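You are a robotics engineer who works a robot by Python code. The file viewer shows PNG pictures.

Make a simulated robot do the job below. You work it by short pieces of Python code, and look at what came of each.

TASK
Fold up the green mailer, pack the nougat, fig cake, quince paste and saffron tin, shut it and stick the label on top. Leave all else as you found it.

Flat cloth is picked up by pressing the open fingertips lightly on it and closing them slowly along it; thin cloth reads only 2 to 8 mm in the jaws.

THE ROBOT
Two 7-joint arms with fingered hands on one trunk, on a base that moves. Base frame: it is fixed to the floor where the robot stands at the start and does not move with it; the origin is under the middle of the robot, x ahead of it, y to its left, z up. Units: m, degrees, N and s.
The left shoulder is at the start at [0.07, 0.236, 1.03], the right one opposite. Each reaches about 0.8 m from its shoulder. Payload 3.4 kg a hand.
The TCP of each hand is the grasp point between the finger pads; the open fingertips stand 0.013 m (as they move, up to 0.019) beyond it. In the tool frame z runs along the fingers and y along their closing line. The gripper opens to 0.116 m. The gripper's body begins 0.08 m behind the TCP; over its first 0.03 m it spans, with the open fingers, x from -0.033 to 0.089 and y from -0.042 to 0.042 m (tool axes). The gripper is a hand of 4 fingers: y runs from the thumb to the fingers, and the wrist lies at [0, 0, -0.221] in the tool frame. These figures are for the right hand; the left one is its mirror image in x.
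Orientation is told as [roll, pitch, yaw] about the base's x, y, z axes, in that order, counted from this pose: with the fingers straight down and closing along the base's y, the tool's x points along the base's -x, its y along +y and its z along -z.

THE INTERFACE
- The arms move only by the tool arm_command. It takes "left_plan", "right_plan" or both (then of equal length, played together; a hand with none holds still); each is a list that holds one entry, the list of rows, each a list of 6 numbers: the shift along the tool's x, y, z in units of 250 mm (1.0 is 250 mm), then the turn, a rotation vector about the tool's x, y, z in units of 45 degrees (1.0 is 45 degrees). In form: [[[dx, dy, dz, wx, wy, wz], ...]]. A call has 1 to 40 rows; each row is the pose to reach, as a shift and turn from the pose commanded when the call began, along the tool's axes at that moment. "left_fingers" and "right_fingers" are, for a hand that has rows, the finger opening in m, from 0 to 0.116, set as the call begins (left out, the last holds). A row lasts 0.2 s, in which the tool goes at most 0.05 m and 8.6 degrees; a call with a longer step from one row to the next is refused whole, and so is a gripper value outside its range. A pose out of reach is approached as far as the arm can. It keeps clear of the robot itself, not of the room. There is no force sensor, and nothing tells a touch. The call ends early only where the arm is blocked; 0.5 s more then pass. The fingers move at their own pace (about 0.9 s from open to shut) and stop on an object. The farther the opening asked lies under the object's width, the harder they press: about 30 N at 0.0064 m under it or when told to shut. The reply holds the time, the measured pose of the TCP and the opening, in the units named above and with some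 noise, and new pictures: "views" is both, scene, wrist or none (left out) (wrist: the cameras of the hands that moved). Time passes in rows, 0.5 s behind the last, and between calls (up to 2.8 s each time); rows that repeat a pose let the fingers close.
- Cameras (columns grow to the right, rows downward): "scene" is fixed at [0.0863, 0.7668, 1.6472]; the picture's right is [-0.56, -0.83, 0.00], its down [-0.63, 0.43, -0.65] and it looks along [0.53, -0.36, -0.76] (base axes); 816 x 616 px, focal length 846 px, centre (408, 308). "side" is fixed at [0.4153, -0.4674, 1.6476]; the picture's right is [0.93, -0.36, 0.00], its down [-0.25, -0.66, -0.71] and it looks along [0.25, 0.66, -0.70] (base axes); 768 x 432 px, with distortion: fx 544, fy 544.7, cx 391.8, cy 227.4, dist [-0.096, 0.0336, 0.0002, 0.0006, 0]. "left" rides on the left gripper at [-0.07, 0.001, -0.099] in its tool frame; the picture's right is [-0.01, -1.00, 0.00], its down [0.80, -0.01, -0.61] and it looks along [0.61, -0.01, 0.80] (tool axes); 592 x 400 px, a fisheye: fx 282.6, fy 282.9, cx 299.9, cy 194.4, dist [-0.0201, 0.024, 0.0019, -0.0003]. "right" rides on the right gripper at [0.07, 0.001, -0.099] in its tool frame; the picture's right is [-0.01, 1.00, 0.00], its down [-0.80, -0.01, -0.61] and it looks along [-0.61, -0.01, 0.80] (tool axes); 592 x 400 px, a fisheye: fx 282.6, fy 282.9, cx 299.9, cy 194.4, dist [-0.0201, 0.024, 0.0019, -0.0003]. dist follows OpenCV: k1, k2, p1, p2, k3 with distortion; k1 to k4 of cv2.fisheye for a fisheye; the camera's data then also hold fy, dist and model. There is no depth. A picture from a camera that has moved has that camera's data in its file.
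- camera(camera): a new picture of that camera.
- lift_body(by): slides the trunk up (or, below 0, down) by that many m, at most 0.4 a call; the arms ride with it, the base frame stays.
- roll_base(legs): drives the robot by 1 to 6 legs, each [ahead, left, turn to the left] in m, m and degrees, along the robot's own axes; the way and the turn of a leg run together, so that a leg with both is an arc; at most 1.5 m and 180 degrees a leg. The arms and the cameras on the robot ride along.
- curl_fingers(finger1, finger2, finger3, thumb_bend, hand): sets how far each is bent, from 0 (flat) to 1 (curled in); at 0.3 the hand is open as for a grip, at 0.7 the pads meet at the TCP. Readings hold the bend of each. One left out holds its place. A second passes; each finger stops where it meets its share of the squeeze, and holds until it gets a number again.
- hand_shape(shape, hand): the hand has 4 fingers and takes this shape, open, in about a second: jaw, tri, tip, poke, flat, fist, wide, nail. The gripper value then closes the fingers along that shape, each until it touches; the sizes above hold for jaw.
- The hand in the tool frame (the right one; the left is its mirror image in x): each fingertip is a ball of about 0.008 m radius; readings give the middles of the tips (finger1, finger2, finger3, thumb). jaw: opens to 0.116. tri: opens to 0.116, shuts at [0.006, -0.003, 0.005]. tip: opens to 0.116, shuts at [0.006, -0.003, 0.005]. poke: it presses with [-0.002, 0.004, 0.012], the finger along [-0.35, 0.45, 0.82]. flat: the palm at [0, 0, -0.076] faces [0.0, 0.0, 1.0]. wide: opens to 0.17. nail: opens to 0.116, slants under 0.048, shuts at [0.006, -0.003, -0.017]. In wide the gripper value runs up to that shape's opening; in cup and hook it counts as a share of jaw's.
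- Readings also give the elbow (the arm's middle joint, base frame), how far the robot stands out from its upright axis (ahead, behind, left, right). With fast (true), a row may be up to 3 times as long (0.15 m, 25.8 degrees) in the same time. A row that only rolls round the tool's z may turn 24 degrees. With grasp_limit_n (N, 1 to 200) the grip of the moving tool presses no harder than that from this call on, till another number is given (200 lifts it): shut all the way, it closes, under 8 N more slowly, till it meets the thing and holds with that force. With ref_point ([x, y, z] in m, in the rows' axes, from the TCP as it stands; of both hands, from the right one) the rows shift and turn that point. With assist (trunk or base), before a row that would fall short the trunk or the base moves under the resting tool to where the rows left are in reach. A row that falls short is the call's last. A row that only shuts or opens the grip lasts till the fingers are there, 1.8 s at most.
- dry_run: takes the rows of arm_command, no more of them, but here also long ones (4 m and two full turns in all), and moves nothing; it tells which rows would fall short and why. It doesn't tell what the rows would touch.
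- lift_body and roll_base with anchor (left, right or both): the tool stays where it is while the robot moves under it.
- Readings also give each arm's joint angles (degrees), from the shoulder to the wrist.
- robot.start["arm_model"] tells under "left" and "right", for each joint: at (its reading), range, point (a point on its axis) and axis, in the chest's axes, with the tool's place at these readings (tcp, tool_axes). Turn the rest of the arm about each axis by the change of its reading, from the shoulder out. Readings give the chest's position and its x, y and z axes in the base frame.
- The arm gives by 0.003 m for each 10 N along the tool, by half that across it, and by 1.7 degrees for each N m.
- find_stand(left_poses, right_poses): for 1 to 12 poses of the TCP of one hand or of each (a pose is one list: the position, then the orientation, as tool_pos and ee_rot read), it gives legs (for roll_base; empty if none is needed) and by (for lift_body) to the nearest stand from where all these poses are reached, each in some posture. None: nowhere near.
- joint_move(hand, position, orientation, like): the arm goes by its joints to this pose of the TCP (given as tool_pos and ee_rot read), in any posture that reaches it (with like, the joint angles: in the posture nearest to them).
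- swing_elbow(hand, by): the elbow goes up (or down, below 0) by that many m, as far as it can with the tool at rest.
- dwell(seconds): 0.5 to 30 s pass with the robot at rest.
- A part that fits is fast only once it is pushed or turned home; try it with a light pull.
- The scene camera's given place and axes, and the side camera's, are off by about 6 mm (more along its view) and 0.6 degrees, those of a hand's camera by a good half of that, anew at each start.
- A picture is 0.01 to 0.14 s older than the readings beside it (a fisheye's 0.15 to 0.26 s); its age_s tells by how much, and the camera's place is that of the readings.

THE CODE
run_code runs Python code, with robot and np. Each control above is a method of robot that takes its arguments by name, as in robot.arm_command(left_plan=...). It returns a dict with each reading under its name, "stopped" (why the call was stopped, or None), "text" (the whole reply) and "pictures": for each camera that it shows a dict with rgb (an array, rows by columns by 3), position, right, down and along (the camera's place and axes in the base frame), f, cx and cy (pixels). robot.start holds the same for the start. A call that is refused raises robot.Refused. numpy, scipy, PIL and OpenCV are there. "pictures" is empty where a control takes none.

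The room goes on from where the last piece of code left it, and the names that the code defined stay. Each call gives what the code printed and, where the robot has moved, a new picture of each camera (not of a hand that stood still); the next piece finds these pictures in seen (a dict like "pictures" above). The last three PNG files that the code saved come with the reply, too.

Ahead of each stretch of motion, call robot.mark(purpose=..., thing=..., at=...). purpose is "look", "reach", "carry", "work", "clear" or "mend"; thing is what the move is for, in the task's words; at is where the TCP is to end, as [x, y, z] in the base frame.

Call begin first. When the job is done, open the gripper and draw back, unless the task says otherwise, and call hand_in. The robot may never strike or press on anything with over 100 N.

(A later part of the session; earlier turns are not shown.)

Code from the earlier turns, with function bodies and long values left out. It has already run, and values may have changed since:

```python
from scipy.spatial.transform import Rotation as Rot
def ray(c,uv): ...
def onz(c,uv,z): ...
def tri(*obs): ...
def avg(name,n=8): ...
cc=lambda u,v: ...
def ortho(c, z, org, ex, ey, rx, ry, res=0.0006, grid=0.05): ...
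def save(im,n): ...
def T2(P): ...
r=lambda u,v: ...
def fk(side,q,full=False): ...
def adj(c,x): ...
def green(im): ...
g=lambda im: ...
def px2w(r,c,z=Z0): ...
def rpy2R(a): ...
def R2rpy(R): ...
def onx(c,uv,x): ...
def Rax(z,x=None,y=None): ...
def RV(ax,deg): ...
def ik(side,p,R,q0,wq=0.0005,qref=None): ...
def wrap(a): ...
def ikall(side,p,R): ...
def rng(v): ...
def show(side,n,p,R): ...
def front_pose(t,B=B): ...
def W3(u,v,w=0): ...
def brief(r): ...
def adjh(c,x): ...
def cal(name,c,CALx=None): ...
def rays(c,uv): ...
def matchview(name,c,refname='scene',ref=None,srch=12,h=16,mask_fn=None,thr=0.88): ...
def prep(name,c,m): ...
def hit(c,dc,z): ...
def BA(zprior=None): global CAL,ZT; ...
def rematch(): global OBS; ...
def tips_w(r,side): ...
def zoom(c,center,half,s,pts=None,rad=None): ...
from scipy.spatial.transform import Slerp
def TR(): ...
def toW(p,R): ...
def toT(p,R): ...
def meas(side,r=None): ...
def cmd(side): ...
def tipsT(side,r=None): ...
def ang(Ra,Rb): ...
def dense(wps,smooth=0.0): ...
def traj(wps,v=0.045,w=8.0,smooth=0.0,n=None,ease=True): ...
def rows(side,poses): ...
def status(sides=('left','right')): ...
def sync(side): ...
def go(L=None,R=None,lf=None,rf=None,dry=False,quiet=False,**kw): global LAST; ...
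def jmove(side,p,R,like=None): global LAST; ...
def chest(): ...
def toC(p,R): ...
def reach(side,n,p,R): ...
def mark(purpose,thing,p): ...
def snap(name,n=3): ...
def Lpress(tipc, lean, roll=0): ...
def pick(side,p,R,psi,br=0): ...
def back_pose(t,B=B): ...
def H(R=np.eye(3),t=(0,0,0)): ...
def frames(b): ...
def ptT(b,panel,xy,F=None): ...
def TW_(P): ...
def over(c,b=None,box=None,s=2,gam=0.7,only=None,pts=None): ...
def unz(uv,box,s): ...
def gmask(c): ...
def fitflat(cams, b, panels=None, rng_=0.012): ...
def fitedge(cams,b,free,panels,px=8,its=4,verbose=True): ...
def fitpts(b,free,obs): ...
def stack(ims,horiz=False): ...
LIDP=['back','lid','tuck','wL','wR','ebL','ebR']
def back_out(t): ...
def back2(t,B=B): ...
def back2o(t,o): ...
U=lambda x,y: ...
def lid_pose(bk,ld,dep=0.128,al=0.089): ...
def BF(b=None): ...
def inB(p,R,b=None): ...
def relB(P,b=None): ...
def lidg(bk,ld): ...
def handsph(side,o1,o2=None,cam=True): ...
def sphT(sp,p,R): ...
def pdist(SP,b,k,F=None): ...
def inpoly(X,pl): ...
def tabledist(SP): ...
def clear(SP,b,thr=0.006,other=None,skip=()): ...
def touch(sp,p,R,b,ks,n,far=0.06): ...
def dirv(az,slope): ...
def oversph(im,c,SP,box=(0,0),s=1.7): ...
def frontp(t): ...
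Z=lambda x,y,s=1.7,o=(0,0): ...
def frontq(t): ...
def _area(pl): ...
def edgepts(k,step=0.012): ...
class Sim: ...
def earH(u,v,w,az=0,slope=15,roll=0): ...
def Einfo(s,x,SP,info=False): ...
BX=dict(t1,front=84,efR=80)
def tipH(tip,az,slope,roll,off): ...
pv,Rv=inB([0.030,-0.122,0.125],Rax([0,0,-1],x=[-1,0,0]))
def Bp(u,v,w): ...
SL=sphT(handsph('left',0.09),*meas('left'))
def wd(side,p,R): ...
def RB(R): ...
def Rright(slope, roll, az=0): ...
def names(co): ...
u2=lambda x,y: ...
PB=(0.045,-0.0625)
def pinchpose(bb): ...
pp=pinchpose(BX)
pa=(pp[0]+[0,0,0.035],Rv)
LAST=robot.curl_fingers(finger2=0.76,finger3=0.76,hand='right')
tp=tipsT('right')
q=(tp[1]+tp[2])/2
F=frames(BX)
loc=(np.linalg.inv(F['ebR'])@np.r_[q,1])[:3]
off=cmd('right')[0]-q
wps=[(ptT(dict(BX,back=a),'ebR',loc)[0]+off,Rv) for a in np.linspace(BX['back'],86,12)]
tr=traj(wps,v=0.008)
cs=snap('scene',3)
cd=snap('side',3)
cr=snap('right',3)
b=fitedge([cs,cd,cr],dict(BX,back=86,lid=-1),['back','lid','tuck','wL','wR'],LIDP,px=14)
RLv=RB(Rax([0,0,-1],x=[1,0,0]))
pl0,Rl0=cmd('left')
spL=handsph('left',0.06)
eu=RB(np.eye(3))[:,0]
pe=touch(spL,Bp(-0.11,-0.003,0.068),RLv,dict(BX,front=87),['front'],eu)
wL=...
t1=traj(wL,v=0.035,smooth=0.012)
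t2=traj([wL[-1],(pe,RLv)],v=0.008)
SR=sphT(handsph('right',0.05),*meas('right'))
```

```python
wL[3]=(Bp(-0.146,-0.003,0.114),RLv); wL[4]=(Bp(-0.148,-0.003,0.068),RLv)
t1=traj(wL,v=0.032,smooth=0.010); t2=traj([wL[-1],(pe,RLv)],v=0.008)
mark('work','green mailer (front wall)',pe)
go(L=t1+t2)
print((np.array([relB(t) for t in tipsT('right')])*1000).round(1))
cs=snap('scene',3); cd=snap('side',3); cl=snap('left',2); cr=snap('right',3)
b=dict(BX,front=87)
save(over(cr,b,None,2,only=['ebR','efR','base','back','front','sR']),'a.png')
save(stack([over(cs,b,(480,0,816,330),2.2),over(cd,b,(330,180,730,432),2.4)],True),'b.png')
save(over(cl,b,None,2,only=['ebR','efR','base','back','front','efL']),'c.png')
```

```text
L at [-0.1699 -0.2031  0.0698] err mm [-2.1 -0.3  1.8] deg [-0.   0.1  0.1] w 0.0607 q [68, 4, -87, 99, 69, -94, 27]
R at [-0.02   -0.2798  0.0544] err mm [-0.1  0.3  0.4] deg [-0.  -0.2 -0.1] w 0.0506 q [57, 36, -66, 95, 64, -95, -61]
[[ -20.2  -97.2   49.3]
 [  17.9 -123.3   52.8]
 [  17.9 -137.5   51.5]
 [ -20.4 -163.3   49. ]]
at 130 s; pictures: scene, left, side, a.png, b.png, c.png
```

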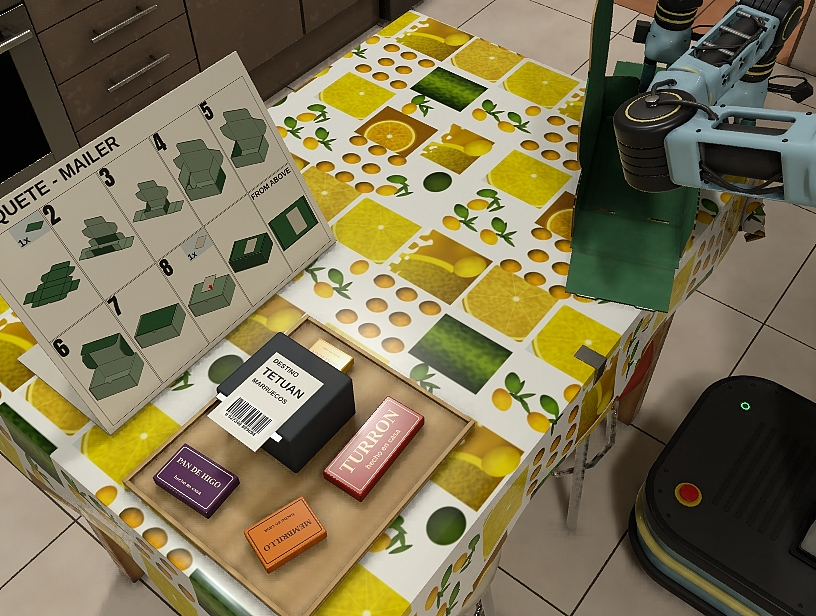

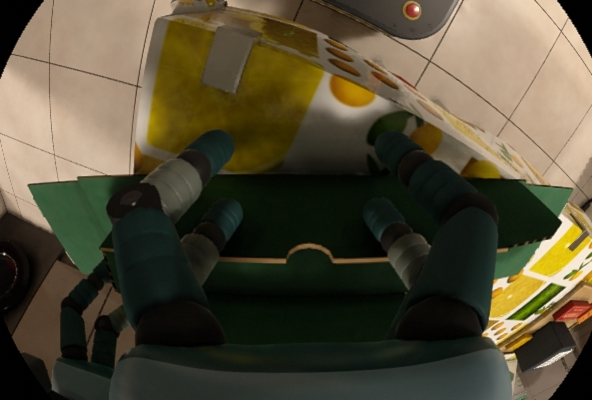

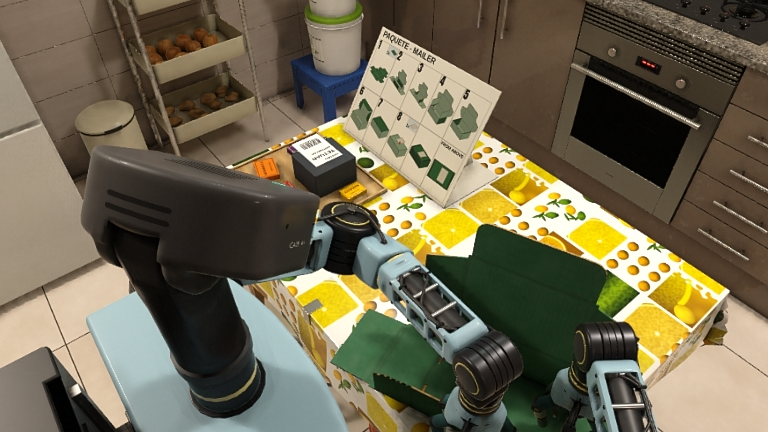

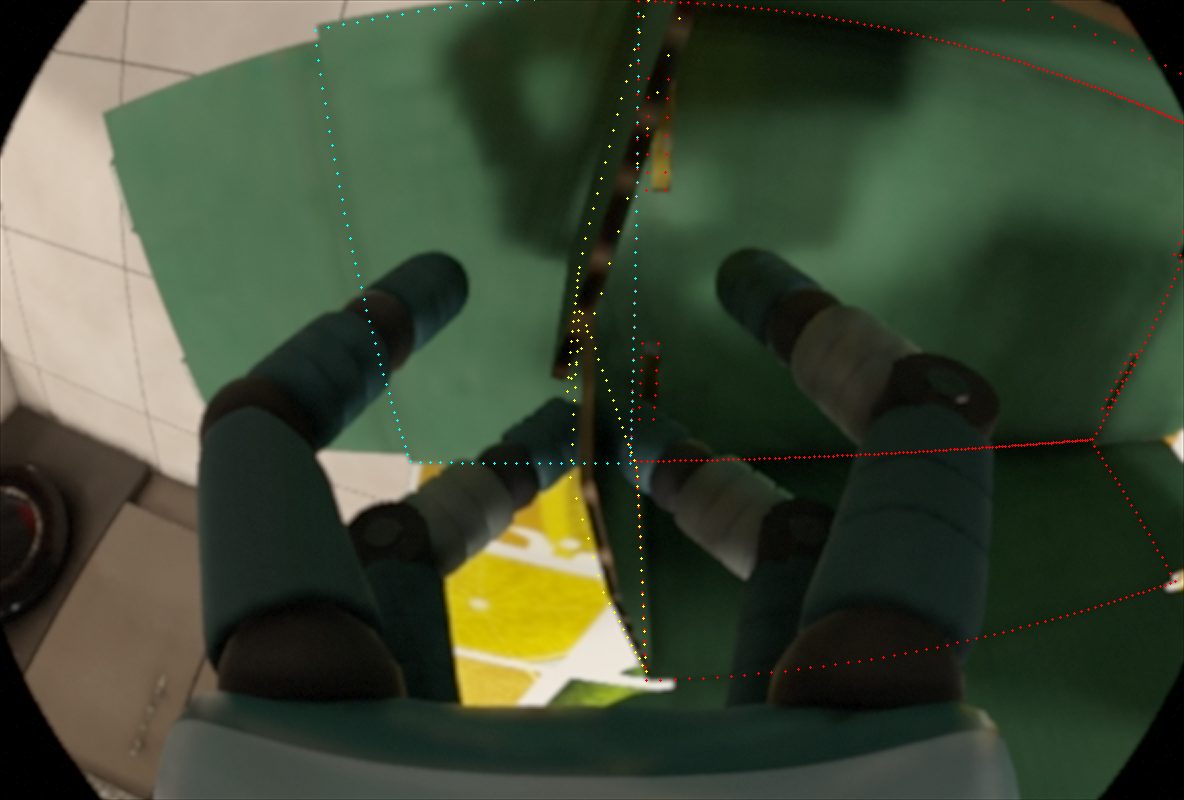

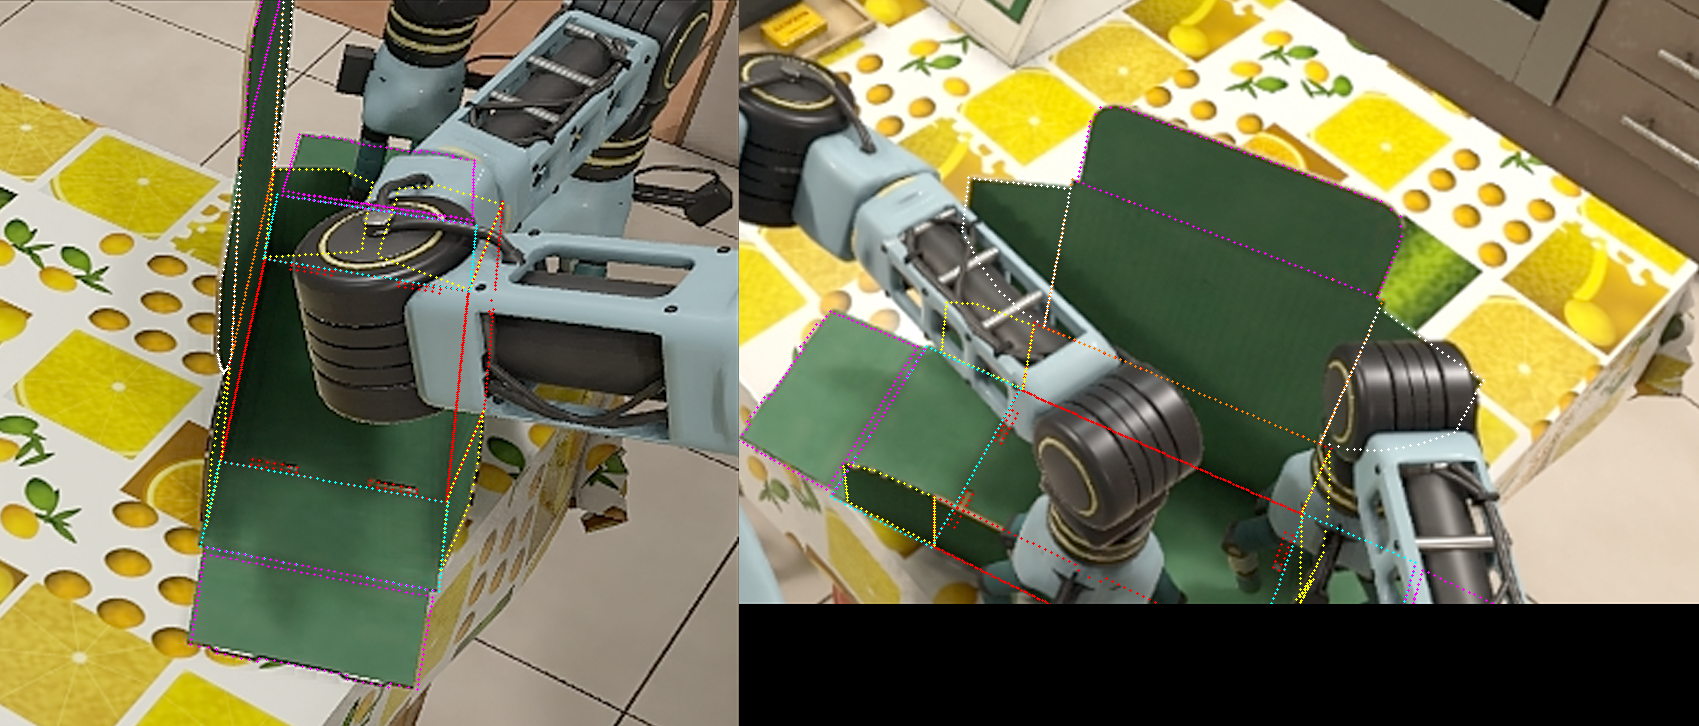

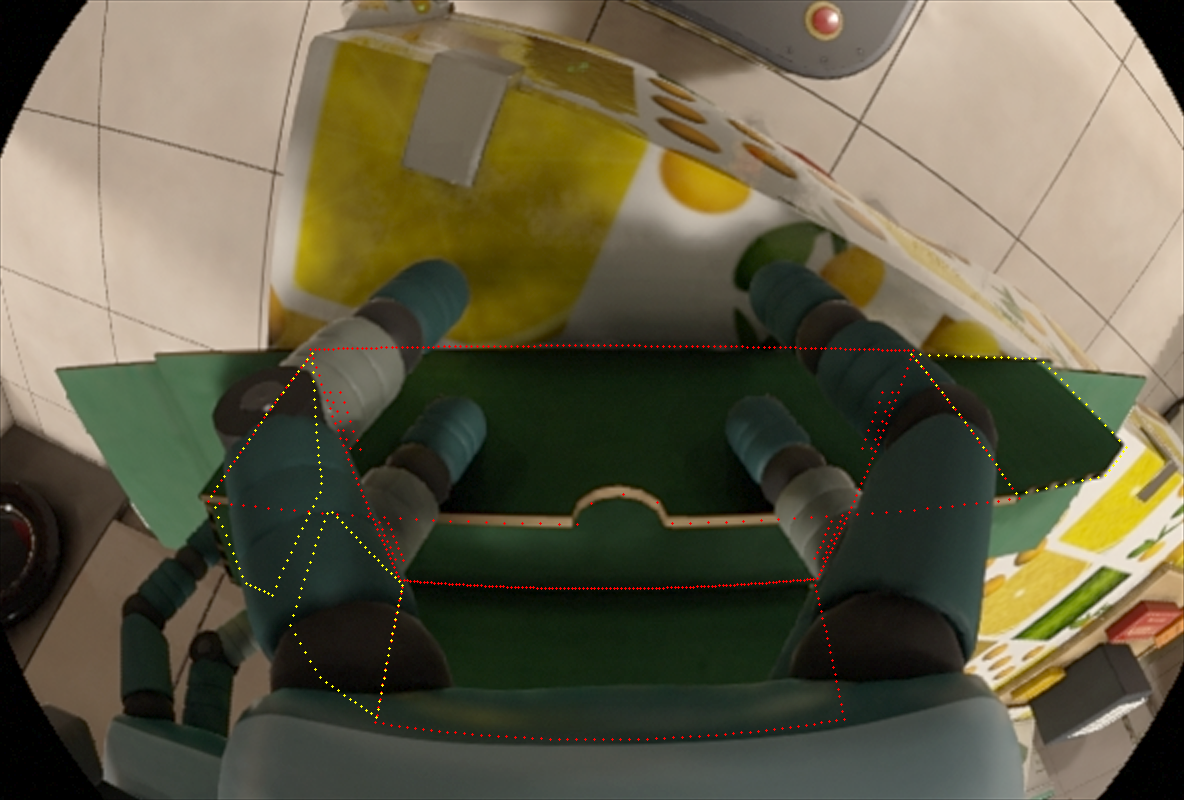

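```python
mark('work','green mailer (front right ear)',cmd('right')[0])
LAST=robot.curl_fingers(finger1=0.76,thumb_bend=0.76,hand='right'); status(); print(LAST['right_bend'],LAST['right_fingertips'])
print((np.array([relB(t) for t in tipsT('right')])*1000).round(1))
BX.update(front=87,back=86)
tp=tipsT('right'); F=frames(BX)
print((np.linalg.inv(F['efR'])@np.r_[(tp[0]+tp[3])/2,1]).round(4),(np.linalg.inv(F['ebR'])@np.r_[(tp[1]+tp[2])/2,1]).round(4))
```

```text
L at [-0.1699 -0.2031  0.0698] err mm [-2.1 -0.3  1.8] deg [-0.   0.1  0.1] w 0.0607 q [68, 4, -87, 99, 68, -94, 27]
R at [-0.02   -0.2797  0.0545] err mm [-0.1  0.4  0.5] deg [ 0.  -0.3 -0.2] w 0.0 q [57, 36, -66, 95, 64, -95, -61]
[0.69, 0.71, 0.71, 0.73] [[0.0187, 0.0111, 0.0028], [-0.0192, 0.007, 0.0017], [-0.0192, -0.0072, 0.003], [0.0192, -0.0023, 0.0017]]
[[ -19.9 -119.    51.6]
 [  18.  -123.3   52.9]
 [  18.  -137.5   51.6]
 [ -20.4 -132.4   52.7]]
[-0.0481 -0.0598  0.0041  1.    ] [ 0.047  -0.0638  0.0006  1.    ]
at 131 s; pictures: scene, right, side
```

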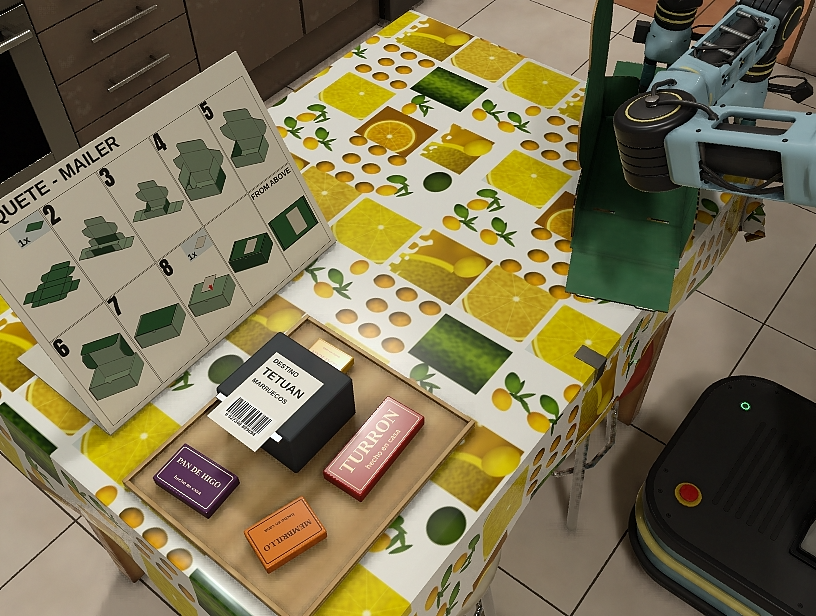

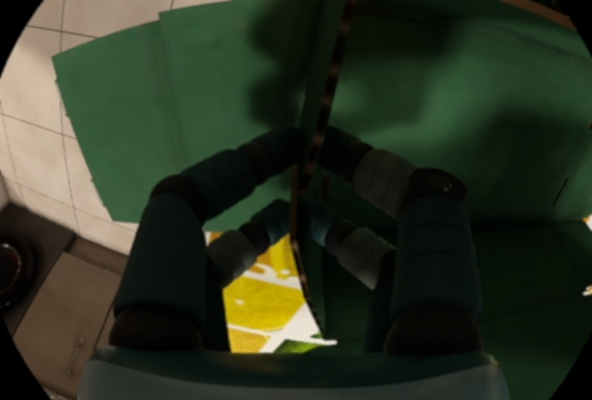

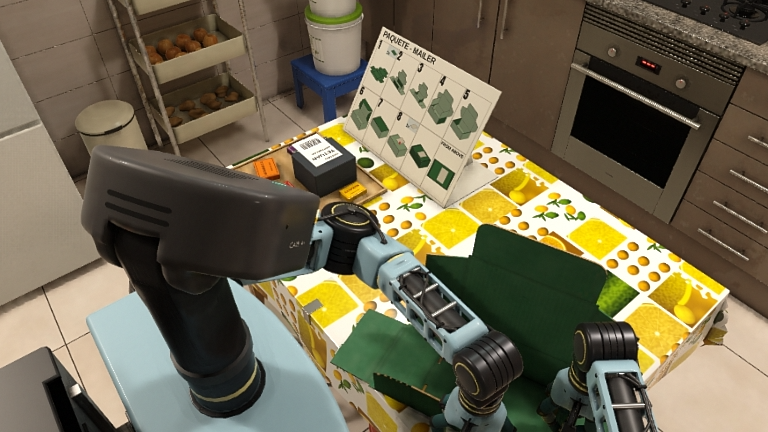

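```python
def Rleft(slope,roll=0,az=0):
    # left hand pointing -v (box), sloping down; roll 0: camera toward the robot (x=+u); roll 90: camera up
    s=np.radians(slope); R=Rax([0,-np.cos(s),-np.sin(s)],x=[1,0,0])
    R2=R@RV([0,0,1],roll)
    if roll and (R@RV([0,0,1],90))[:,0]@np.array([0,np.sin(s),-np.cos(s)])<0: R2=R@RV([0,0,1],-roll)
    return RB(RV([0,0,1],az)@R2)
RE=Rleft(15,90); print((RB(np.eye(3)).T@RE).round(2))
ev=RB(np.eye(3))[:,1]
pc=touch(handsph('left',0.17),Bp(0.0005,0.18,0.040),RE,BX,['efL','ebL'],-ev); print('touch',relB(pc))
for v_ in(0.21,0.18,0.08): reach('left','ear',Bp(0,v_,0.04),RE)
S=Sim(BX,['efL','ebL'])
S.run(lambda t:handsph('left',0.17+(0.054-0.17)*t),[(pc+0.002*ev,RE),(pc-0.006*ev,RE)],every=4,ds=0.0003)
S.run(handsph('left',0.054),[(pc-0.006*ev,RE),(Bp(0.0005,0.078,0.040),RE)],every=3,ds=0.003)
```

```text
[[ 0.    1.    0.  ]
 [ 0.26 -0.   -0.97]
 [-0.97  0.   -0.26]]
touch [0.0005 0.1802 0.04  ]
l ear d=0.37 b0: -24..84 108..117 | b1: 63..117 ('best', [15, 0, -27, 10, 17, 114, 91, -79, 3, 30])
l ear d=0.36 b0: -24..81 102..117 | b1: 66..117 ('best', [12, 0, -25, 8, 13, 114, 87, -76, 4, 30])
l ear d=0.38 b0: -24..78 90..126 | b1: 3..51 72..126 ('best', [12, 0, -17, 10, -6, 111, 79, -60, 12, 33])
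0 [  1 182  40] {'efL': 0, 'ebL': 0} {} 
4 [  1 181  40] {'efL': 7, 'ebL': 7} {'efL': (51, 1.0, [-62, 79]), 'ebL': (19, 1.0, [62, 79])} 
8 [  1 179  40] {'efL': 14, 'ebL': 14} {'efL': (51, 1.2, [-61, 74]), 'ebL': (19, 1.2, [61, 74])} 
12 [  1 178  40] {'efL': 23, 'ebL': 23} {'efL': (48, 1.6, [-55, 55]), 'ebL': (16, 1.6, [55, 55])} 
16 [  1 177  40] {'efL': 32, 'ebL': 32} {'efL': (48, 1.5, [-55, 56]), 'ebL': (16, 1.5, [55, 56])} 
20 [  1 176  40] {'efL': 40, 'ebL': 40} {'efL': (48, 1.4, [-54, 59]), 'ebL': (16, 1.4, [54, 59])} 
24 [  1 175  40] {'efL': 47, 'ebL': 47} {'efL': (48, 1.4, [-54, 64]), 'ebL': (16, 1.4, [53, 64])} 
26 [  1 174  40] {'efL': 50, 'ebL': 50} {'efL': (48, 1.3, [-54, 66]), 'ebL': (16, 1.3, [53, 66])} 
0 [  1 171  40] {'efL': 52, 'ebL': 52} {'efL': (48, 1.3, [-54, 64]), 'ebL': (16, 1.3, [53, 64])} 
3 [  1 162  40] {'efL': 58, 'ebL': 58} {'efL': (48, 1.5, [-54, 58]), 'ebL': (16, 1.5, [53, 58])} 
6 [  1 154  40] {'efL': 66, 'ebL': 66} {'efL': (48, 1.6, [-54, 53]), 'ebL': (16, 1.6, [53, 53])} 
9 [  1 145  40] {'efL': 76, 'ebL': 76} {'efL': (48, 1.8, [-54, 48]), 'ebL': (16, 1.8, [53, 48])} 
12 [  1 136  40] {'efL': 86, 'ebL': 86} {'efL': (48, 1.9, [-54, 46]), 'ebL': (16, 1.9, [53, 45])} 
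15 [  1 128  40] {'efL': 97, 'ebL': 97} {'efL': (48, 2.0, [-54, 44]), 'ebL': (16, 2.0, [53, 44])} 
18 [  1 119  40] {'efL': 108, 'ebL': 108} {'efL': (48, 1.9, [-54, 44]), 'ebL': (16, 1.9, [53, 44])} 
21 [  0 110  40] {'efL': 119, 'ebL': 119} {'efL': (48, 1.9, [-54, 46]), 'ebL': (16, 1.9, [53, 46])} 
24 [  1 101  40] {'efL': 127, 'ebL': 127} {'efL': (48, 1.7, [-54, 50]), 'ebL': (16, 1.7, [53, 50])} 
27 [ 1 93 40] {'efL': 135, 'ebL': 135} {'efL': (48, 1.6, [-54, 55]), 'ebL': (16, 1.6, [53, 54])} 
30 [ 0 84 40] {'efL': 139, 'ebL': 139} {'efL': (48, 15.2, [-54, 60]), 'ebL': (16, 15.2, [53, 60])} 
32 [ 0 78 40] {'efL': 142, 'ebL': 142} {'efL': (48, 27.0, [-54, 64]), 'ebL': (16, 27.0, [53, 64])}
at 131 s; pictures: none, as the robot has not moved
```

```python
pl0,Rl0=cmd('left'); sl=Slerp([0,1],Rot.from_matrix([Rl0,RE])); print(ang(Rl0,RE))
ps=Bp(0.0005,0.183,0.040)
wL=[(pl0,Rl0),(Bp(-0.128,0.03,0.095),sl(0.08).as_matrix()),(Bp(-0.10,0.16,0.135),sl(0.5).as_matrix()),(Bp(-0.01,0.225,0.085),sl(0.88).as_matrix()),(Bp(0.0005,0.212,0.046),RE),(Bp(0.0005,0.20,0.043),RE)]
t1=traj(wL,v=0.035,smooth=0.012)+traj([wL[-1],(ps,RE)],v=0.007)
pr0=cmd('right')[0]; pr1=pr0+0.028*ev+[0,0,-0.004]
tR=traj([(pr0,Rv),(pr0+[0,0,-0.001],Rv)],n=2)+traj([(pr0+[0,0,-0.001],Rv),(pr0+0.016*ev+[0,0,-0.0005],Rv),(pr1,Rv)],n=10)
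for i,(p,R) in enumerate(t1): print((relB(p)*1000).round(), round(wd('left',p,R),3), clear(sphT(handsph('left',min(0.17,0.06+0.03*i)),p,R),BX,0.008,sphT(handsph('right',0.0),*tR[min(i,len(tR)-1)])))
go(L=t1,R=tR,dry=True)
```

```text
111.75203816001061
[-116.    9.   78.] 0.403 {'front': (5.1, 3)}
[-126.   33.   95.] 0.364 {}
[-123.   55.  103.] 0.335 {}
[-118.   76.  109.] 0.307 {}
[-114.   97.  116.] 0.283 {}
[-109.  118.  122.] 0.261 {}
[-104.  139.  129.] 0.243 {}
[-99. 159. 133.] 0.232 {}
[-83. 172. 126.] 0.241 {}
[-67. 184. 117.] 0.256 {}
[-51. 195. 108.] 0.274 {}
[-35. 207.  99.] 0.294 {}
[-19. 219.  90.] 0.314 {}
[ -7. 222.  75.] 0.335 {}
[ -1. 213.  52.] 0.356 {}
[  0. 200.  43.] 0.364 {}
[  0. 197.  42.] 0.364 {}
[  1. 191.  41.] 0.365 {}
[  1. 186.  40.] 0.365 {'efL': (4.2, 49), 'ebL': (4.1, 17)}
[  1. 183.  40.] 0.366 {'efL': (2.4, 50), 'ebL': (2.3, 18)}
left hand would fall short: row 8 (row 8: joint 4 at its end (1 is at the shoulder); short by 0.006 m and 2.0 degrees; another posture of the arm reaches the last pose; with assist the robot looks for a place from which the rows are in reach)
left fingertips at the last pose, as now bent (base frame): [[0.655, 0.054, 0.807], [0.649, 0.061, 0.771], [0.591, 0.012, 0.771], [0.597, 0.005, 0.807]]
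right fingertips at the last pose, as now bent (base frame): [[0.781, -0.187, 0.797], [0.813, -0.166, 0.798], [0.822, -0.176, 0.798], [0.79, -0.198, 0.798]]
at 131 s; pictures: scene, side
```

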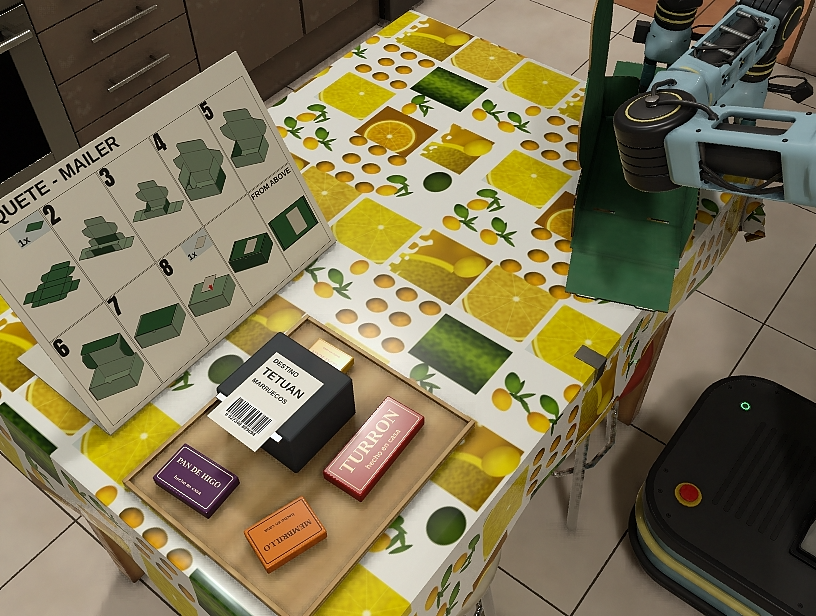

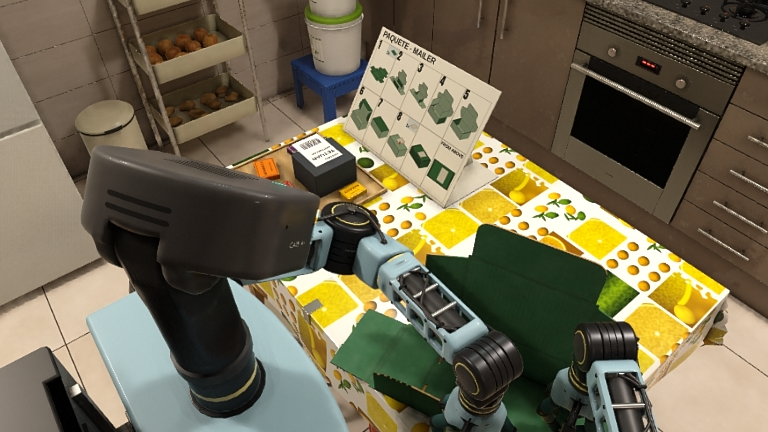

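```python
wL=[(pl0,Rl0),(Bp(-0.118,0.02,0.10),Rleft(86,4)),(Bp(-0.07,0.10,0.135),Rleft(62,28)),(Bp(-0.035,0.19,0.125),Rleft(38,58)),(Bp(-0.003,0.222,0.075),Rleft(20,84)),(Bp(0.0005,0.212,0.047),RE),(Bp(0.0005,0.20,0.043),RE)]
t1=traj(wL,v=0.035,smooth=0.012)+traj([wL[-1],(ps,RE)],v=0.007)
for i,(p,R) in enumerate(t1): print((relB(p)*1000).round(), round(wd('left',p,R),3), clear(sphT(handsph('left',min(0.17,0.06+0.03*i)),p,R),BX,0.012,sphT(handsph('right',0.0),*tR[min(i,len(tR)-1)])))
r=go(L=t1,R=tR,dry=True)
```

```text
[-113.    6.   81.] 0.404 {'front': (2.8, 1)}
[-114.   27.  103.] 0.365 {'front': (12.0, 0)}
[-103.   45.  111.] 0.334 {'front': (10.5, 32), 'efL': (11.7, 32)}
[-92.  63. 119.] 0.304 {}
[-81.  81. 127.] 0.277 {}
[-71.  99. 134.] 0.254 {}
[-63. 117. 133.] 0.239 {}
[-56. 135. 131.] 0.23 {}
[-49. 153. 129.] 0.225 {}
[-42. 171. 127.] 0.226 {}
[-35. 188. 124.] 0.231 {}
[-28. 197. 114.] 0.251 {}
[-20. 205. 102.] 0.274 {}
[-12. 213.  90.] 0.297 {}
[ -5. 220.  77.] 0.321 {}
[ -0. 213.  53.] 0.353 {}
[  0. 200.  43.] 0.364 {}
[  0. 197.  42.] 0.364 {}
[  1. 191.  41.] 0.365 {'efL': (8.3, 48), 'ebL': (8.2, 16)}
[  1. 186.  40.] 0.365 {'efL': (4.2, 49), 'ebL': (4.1, 17)}
[  1. 183.  40.] 0.366 {'efL': (2.4, 50), 'ebL': (2.3, 18)}
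left hand would fall short: row 8, 9, 10, 11, 15, 16, 17, 18, 19, 20, 21 (row 8: joint 4 at its end (1 is at the shoulder); short by 0.01 m and 4.0 degrees; another posture of the arm reaches the last pose; with assist the robot looks for a place from which the rows are in reach)
left fingertips at the last pose, as now bent (base frame): [[0.655, 0.054, 0.807], [0.649, 0.061, 0.771], [0.591, 0.012, 0.771], [0.597, 0.005, 0.807]]
right fingertips at the last pose, as now bent (base frame): [[0.781, -0.187, 0.797], [0.813, -0.166, 0.798], [0.822, -0.176, 0.798], [0.79, -0.198, 0.798]]
at 131 s; pictures: scene, side
```

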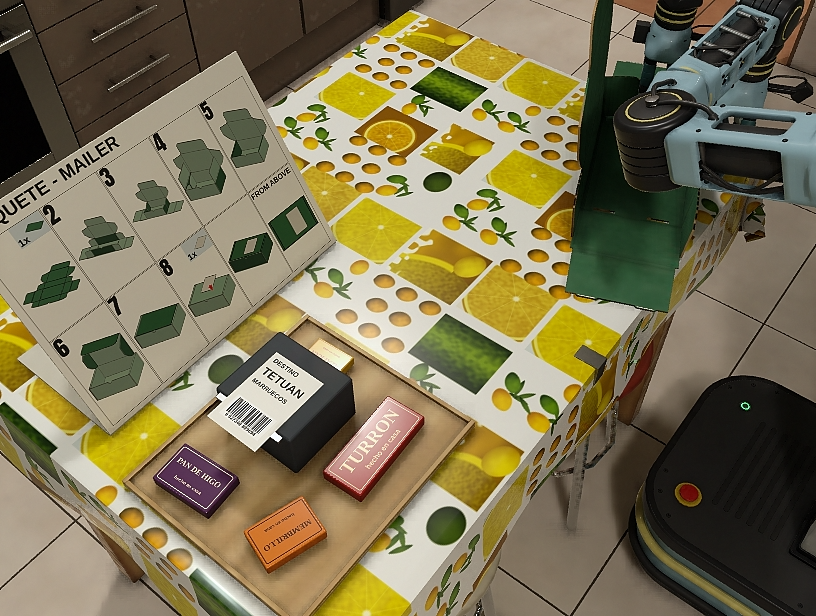

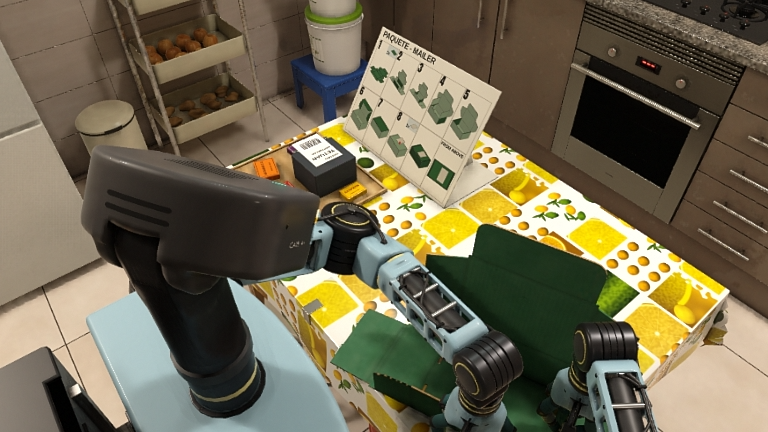

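```python
wL=[(pl0,Rl0),(Bp(-0.116,0.02,0.105),Rleft(90,4)),(Bp(-0.06,0.10,0.118),Rleft(88,20)),(Bp(-0.025,0.20,0.108),Rleft(78,42)),(Bp(0.0,0.238,0.06),Rleft(48,72)),(Bp(0.0005,0.215,0.046),RE),(Bp(0.0005,0.20,0.043),RE)]
t1=traj(wL,v=0.035,smooth=0.012)+traj([wL[-1],(ps,RE)],v=0.007)
for i,(p,R) in enumerate(t1):
    print((relB(p)*1000).round(), clear(sphT(handsph('left',min(0.17,0.06+0.03*i)),p,R),BX,0.012,sphT(handsph('right',0.0),*tR[min(i,len(tR)-1)])),end=' '); reach('left','',p,R)
r=go(L=t1,R=tR,dry=True); print(robot.start['arm_model']['left']['range'])
```

```text
[-112.    6.   82.] {'front': (1.9, 2)} l  d=0.41 b0: 60..171 | b1: 60..171 ('best', [99, 0, 81, 5, -96, 102, 80, -86, 32, 28])
[-110.   28.  105.] {'front': (8.1, 0)} l  d=0.38 b0: -180..-180 66..177 | b1: 66..174 ('best', [108, 0, 91, 9, -99, 109, 87, -81, 38, 32])
[-91.  55. 111.] {} l  d=0.36 b0: -180..-180 66..177 | b1: 66..177 ('best', [102, 0, 87, 17, -96, 114, 84, -85, 41, 30])
[-73.  82. 115.] {} l  d=0.34 b0: -180..-180 66..177 | b1: 66..177 ('best', [96, 0, 82, 25, -91, 119, 81, -88, 44, 25])
[-56. 111. 117.] {} l  d=0.32 b0: 63..171 | b1: 63..171 ('best', [87, 0, 73, 33, -82, 124, 76, -93, 45, 20])
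[-45. 142. 114.] {} l  d=0.29 b0: 57..156 | b1: 57..156 ('best', [72, 0, 54, 40, -65, 131, 68, -101, 44, 13])
[-34. 174. 111.] {} l  d=0.27 b0: 51..138 | b1: 51..138 | b2: 120..132 | b3: 120..132 ('best', [60, 0, 35, 43, -47, 136, 62, -105, 40, 8])
[-24. 200. 106.] {} l  d=0.26 b0: 42..123 | b1: 42..123 | b2: 111..138 | b3: 111..138 ('best', [48, 0, 17, 41, -28, 139, 56, -108, 35, 5])
[-20. 208.  98.] {} l  d=0.25 b0: 33..114 | b1: 33..114 | b2: 108..141 | b3: 108..141 ('best', [36, 0, 3, 34, -14, 140, 51, -109, 28, 4])
[-15. 215.  89.] {} l  d=0.25 b0: 21..105 | b1: 21..105 | b2: 105..144 | b3: 105..144 ('best', [24, 0, -6, 24, -4, 140, 48, -110, 21, 4])
[-11. 222.  80.] {} l  d=0.26 b0: 9..99 | b1: 9..99 | b2: 102..144 | b3: 102..144 ('best', [15, 0, -11, 15, 4, 139, 47, -109, 15, 5])
[ -6. 229.  72.] {} l  d=0.26 b0: 0..96 | b1: 9..96 | b2: 99..147 | b3: 99..132 138..147 ('best', [9, 0, -15, 9, 11, 138, 48, -107, 12, 6])
[ -2. 235.  63.] {} l  d=0.27 b0: -9..93 | b1: 9..93 | b2: 96..126 132..150 | b3: 96..123 129..150 ('best', [3, 0, -17, 3, 17, 135, 50, -105, 8, 9])
[  0. 235.  58.] {} l  d=0.29 b0: -12..93 | b1: 9..93 | b2: 96..117 126..153 | b3: 96..108 117..153 ('best', [3, 0, -19, 2, 20, 132, 56, -101, 8, 12])
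[  0. 230.  55.] {} l  d=0.30 b0: -15..96 | b1: 12..87 | b2: 99..108 120..156 | b3: 105..156 ('best', [3, 0, -21, 1, 22, 129, 63, -98, 7, 15])
[  0. 226.  52.] {} l  d=0.32 b0: -18..102 | b1: 21..60 93..102 | b2: 117..159 | b3: 108..159 ('best', [3, 0, -22, 1, 23, 125, 70, -95, 6, 19])
[  0. 221.  50.] {} l  d=0.34 b0: -132..-132 -21..93 | b1: -132..-132 81..108 | b2: 132..144 | b3: 132..144 ('best', [6, 0, -24, 3, 22, 120, 78, -90, 6, 24])
[  0. 215.  47.] {} l  d=0.36 b0: -24..87 108..114 | b1: 66..114 ('best', [12, 0, -26, 7, 19, 116, 88, -83, 4, 28])
[  0. 200.  43.] {} l  d=0.36 b0: -24..84 105..117 | b1: 63..117 ('best', [12, 0, -26, 8, 17, 114, 88, -79, 4, 30])
[  0. 197.  42.] {} l  d=0.36 b0: -24..84 105..117 | b1: 63..117 ('best', [12, 0, -26, 8, 16, 114, 88, -79, 4, 30])
[  1. 191.  41.] {'efL': (8.3, 48), 'ebL': (8.2, 16)} l  d=0.36 b0: -24..84 105..117 | b1: 63..117 ('best', [12, 0, -25, 8, 15, 114, 88, -78, 4, 30])
[  1. 186.  40.] {'efL': (4.2, 49), 'ebL': (4.1, 17)} l  d=0.36 b0: -24..84 102..117 | b1: 66..117 ('best', [12, 0, -25, 8, 14, 114, 88, -77, 4, 30])
[  1. 183.  40.] {'efL': (2.4, 50), 'ebL': (2.3, 18)} l  d=0.36 b0: -24..84 102..117 | b1: 66..117 ('best', [12, 0, -25, 8, 13, 114, 87, -76, 4, 30])
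every row is in reach
left fingertips at the last pose, as now bent (base frame): [[0.655, 0.054, 0.807], [0.649, 0.061, 0.771], [0.591, 0.012, 0.771], [0.597, 0.005, 0.807]]
right fingertips at the last pose, as now bent (base frame): [[0.781, -0.187, 0.797], [0.813, -0.166, 0.798], [0.822, -0.176, 0.798], [0.79, -0.198, 0.798]]
[[-66.0, 170.0], [-23.0, 147.0], [-147.0, 147.0], [2.0, 144.0], [-164.0, 164.0], [-115.0, 115.0], [-172.0, 172.0]]
at 131 s; pictures: scene, side
```

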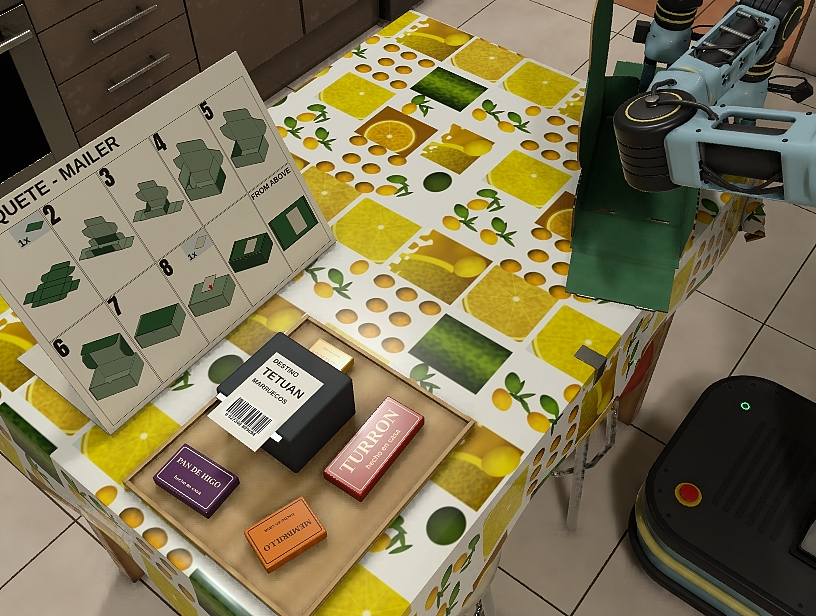

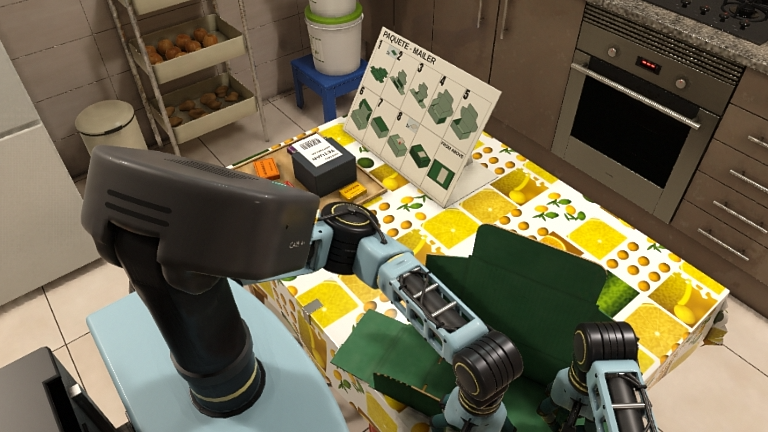

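```python
wL[1]=(Bp(-0.126,0.012,0.108),Rleft(90,3)); wL[2]=(Bp(-0.06,0.10,0.121),Rleft(88,20)); wL[3]=(Bp(-0.025,0.20,0.106),Rleft(79,42)); wL[-1]=(Bp(0.0005,0.198,0.042),RE)
t1=traj(wL,v=0.035,smooth=0.012)
r=robot.dry_run(left_plan=[rows('left',t1)]); print(r['text'][:200])
if 'every row' in r['text']:
    mark('reach','green mailer (left ears)',ps)
    go(L=t1,R=tR,lf=0.17)
    print((np.array([relB(t) for t in tipsT('right')])*1000).round(1)); print((np.array([relB(t) for t in tipsT('left')])*1000).round(1))
    cs=snap('scene',3); cd=snap('side',3); cl=snap('left',3); cr=snap('right',3)
    b=dict(BX,efR=108,ebR=104)
    save(over(cr,b,None,2,gam=0.5,only=['ebR','efR','base','back','front','sR']),'a.png')
    save(stack([over(cs,b,(480,0,816,330),2.2),over(cd,b,(330,180,730,432),2.4)],True),'b.png')
    save(over(cl,b,None,2),'c.png')
```

```text
every row is in reach
left fingertips at the last pose, as now bent (base frame): [[0.646, 0.065, 0.809], [0.639, 0.073, 0.773], [0.581, 0.024, 0.773], [0.587, 0.016, 0.809]]
L at [-0.1429  0.0248  0.0429] err mm [-0.4  0.   0.9] deg [-0.1 -0.1  0.2] w 0.1685 q [-21, 66, -24, 114, 153, -32, -29]
R at [-0.0302 -0.2539  0.0514] err mm [0.2 0.3 1.4] deg [-0.1 -0.  -0. ] w 0.0 q [57, 33, -67, 96, 63, -95, -57]
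[[ -20.2  -87.6   48.6]
 [  18.3  -95.4   49.7]
 [  18.2 -109.6   48.4]
 [ -18.5 -101.3   50.8]]
[[ 95.2 207.2  64.8]
 [ 93.6 217.   28.6]
 [-93.6 215.8  28.3]
 [-92.7 205.9  63.7]]
at 137 s; pictures: scene, right, left, side, a.png, b.png, c.png
```

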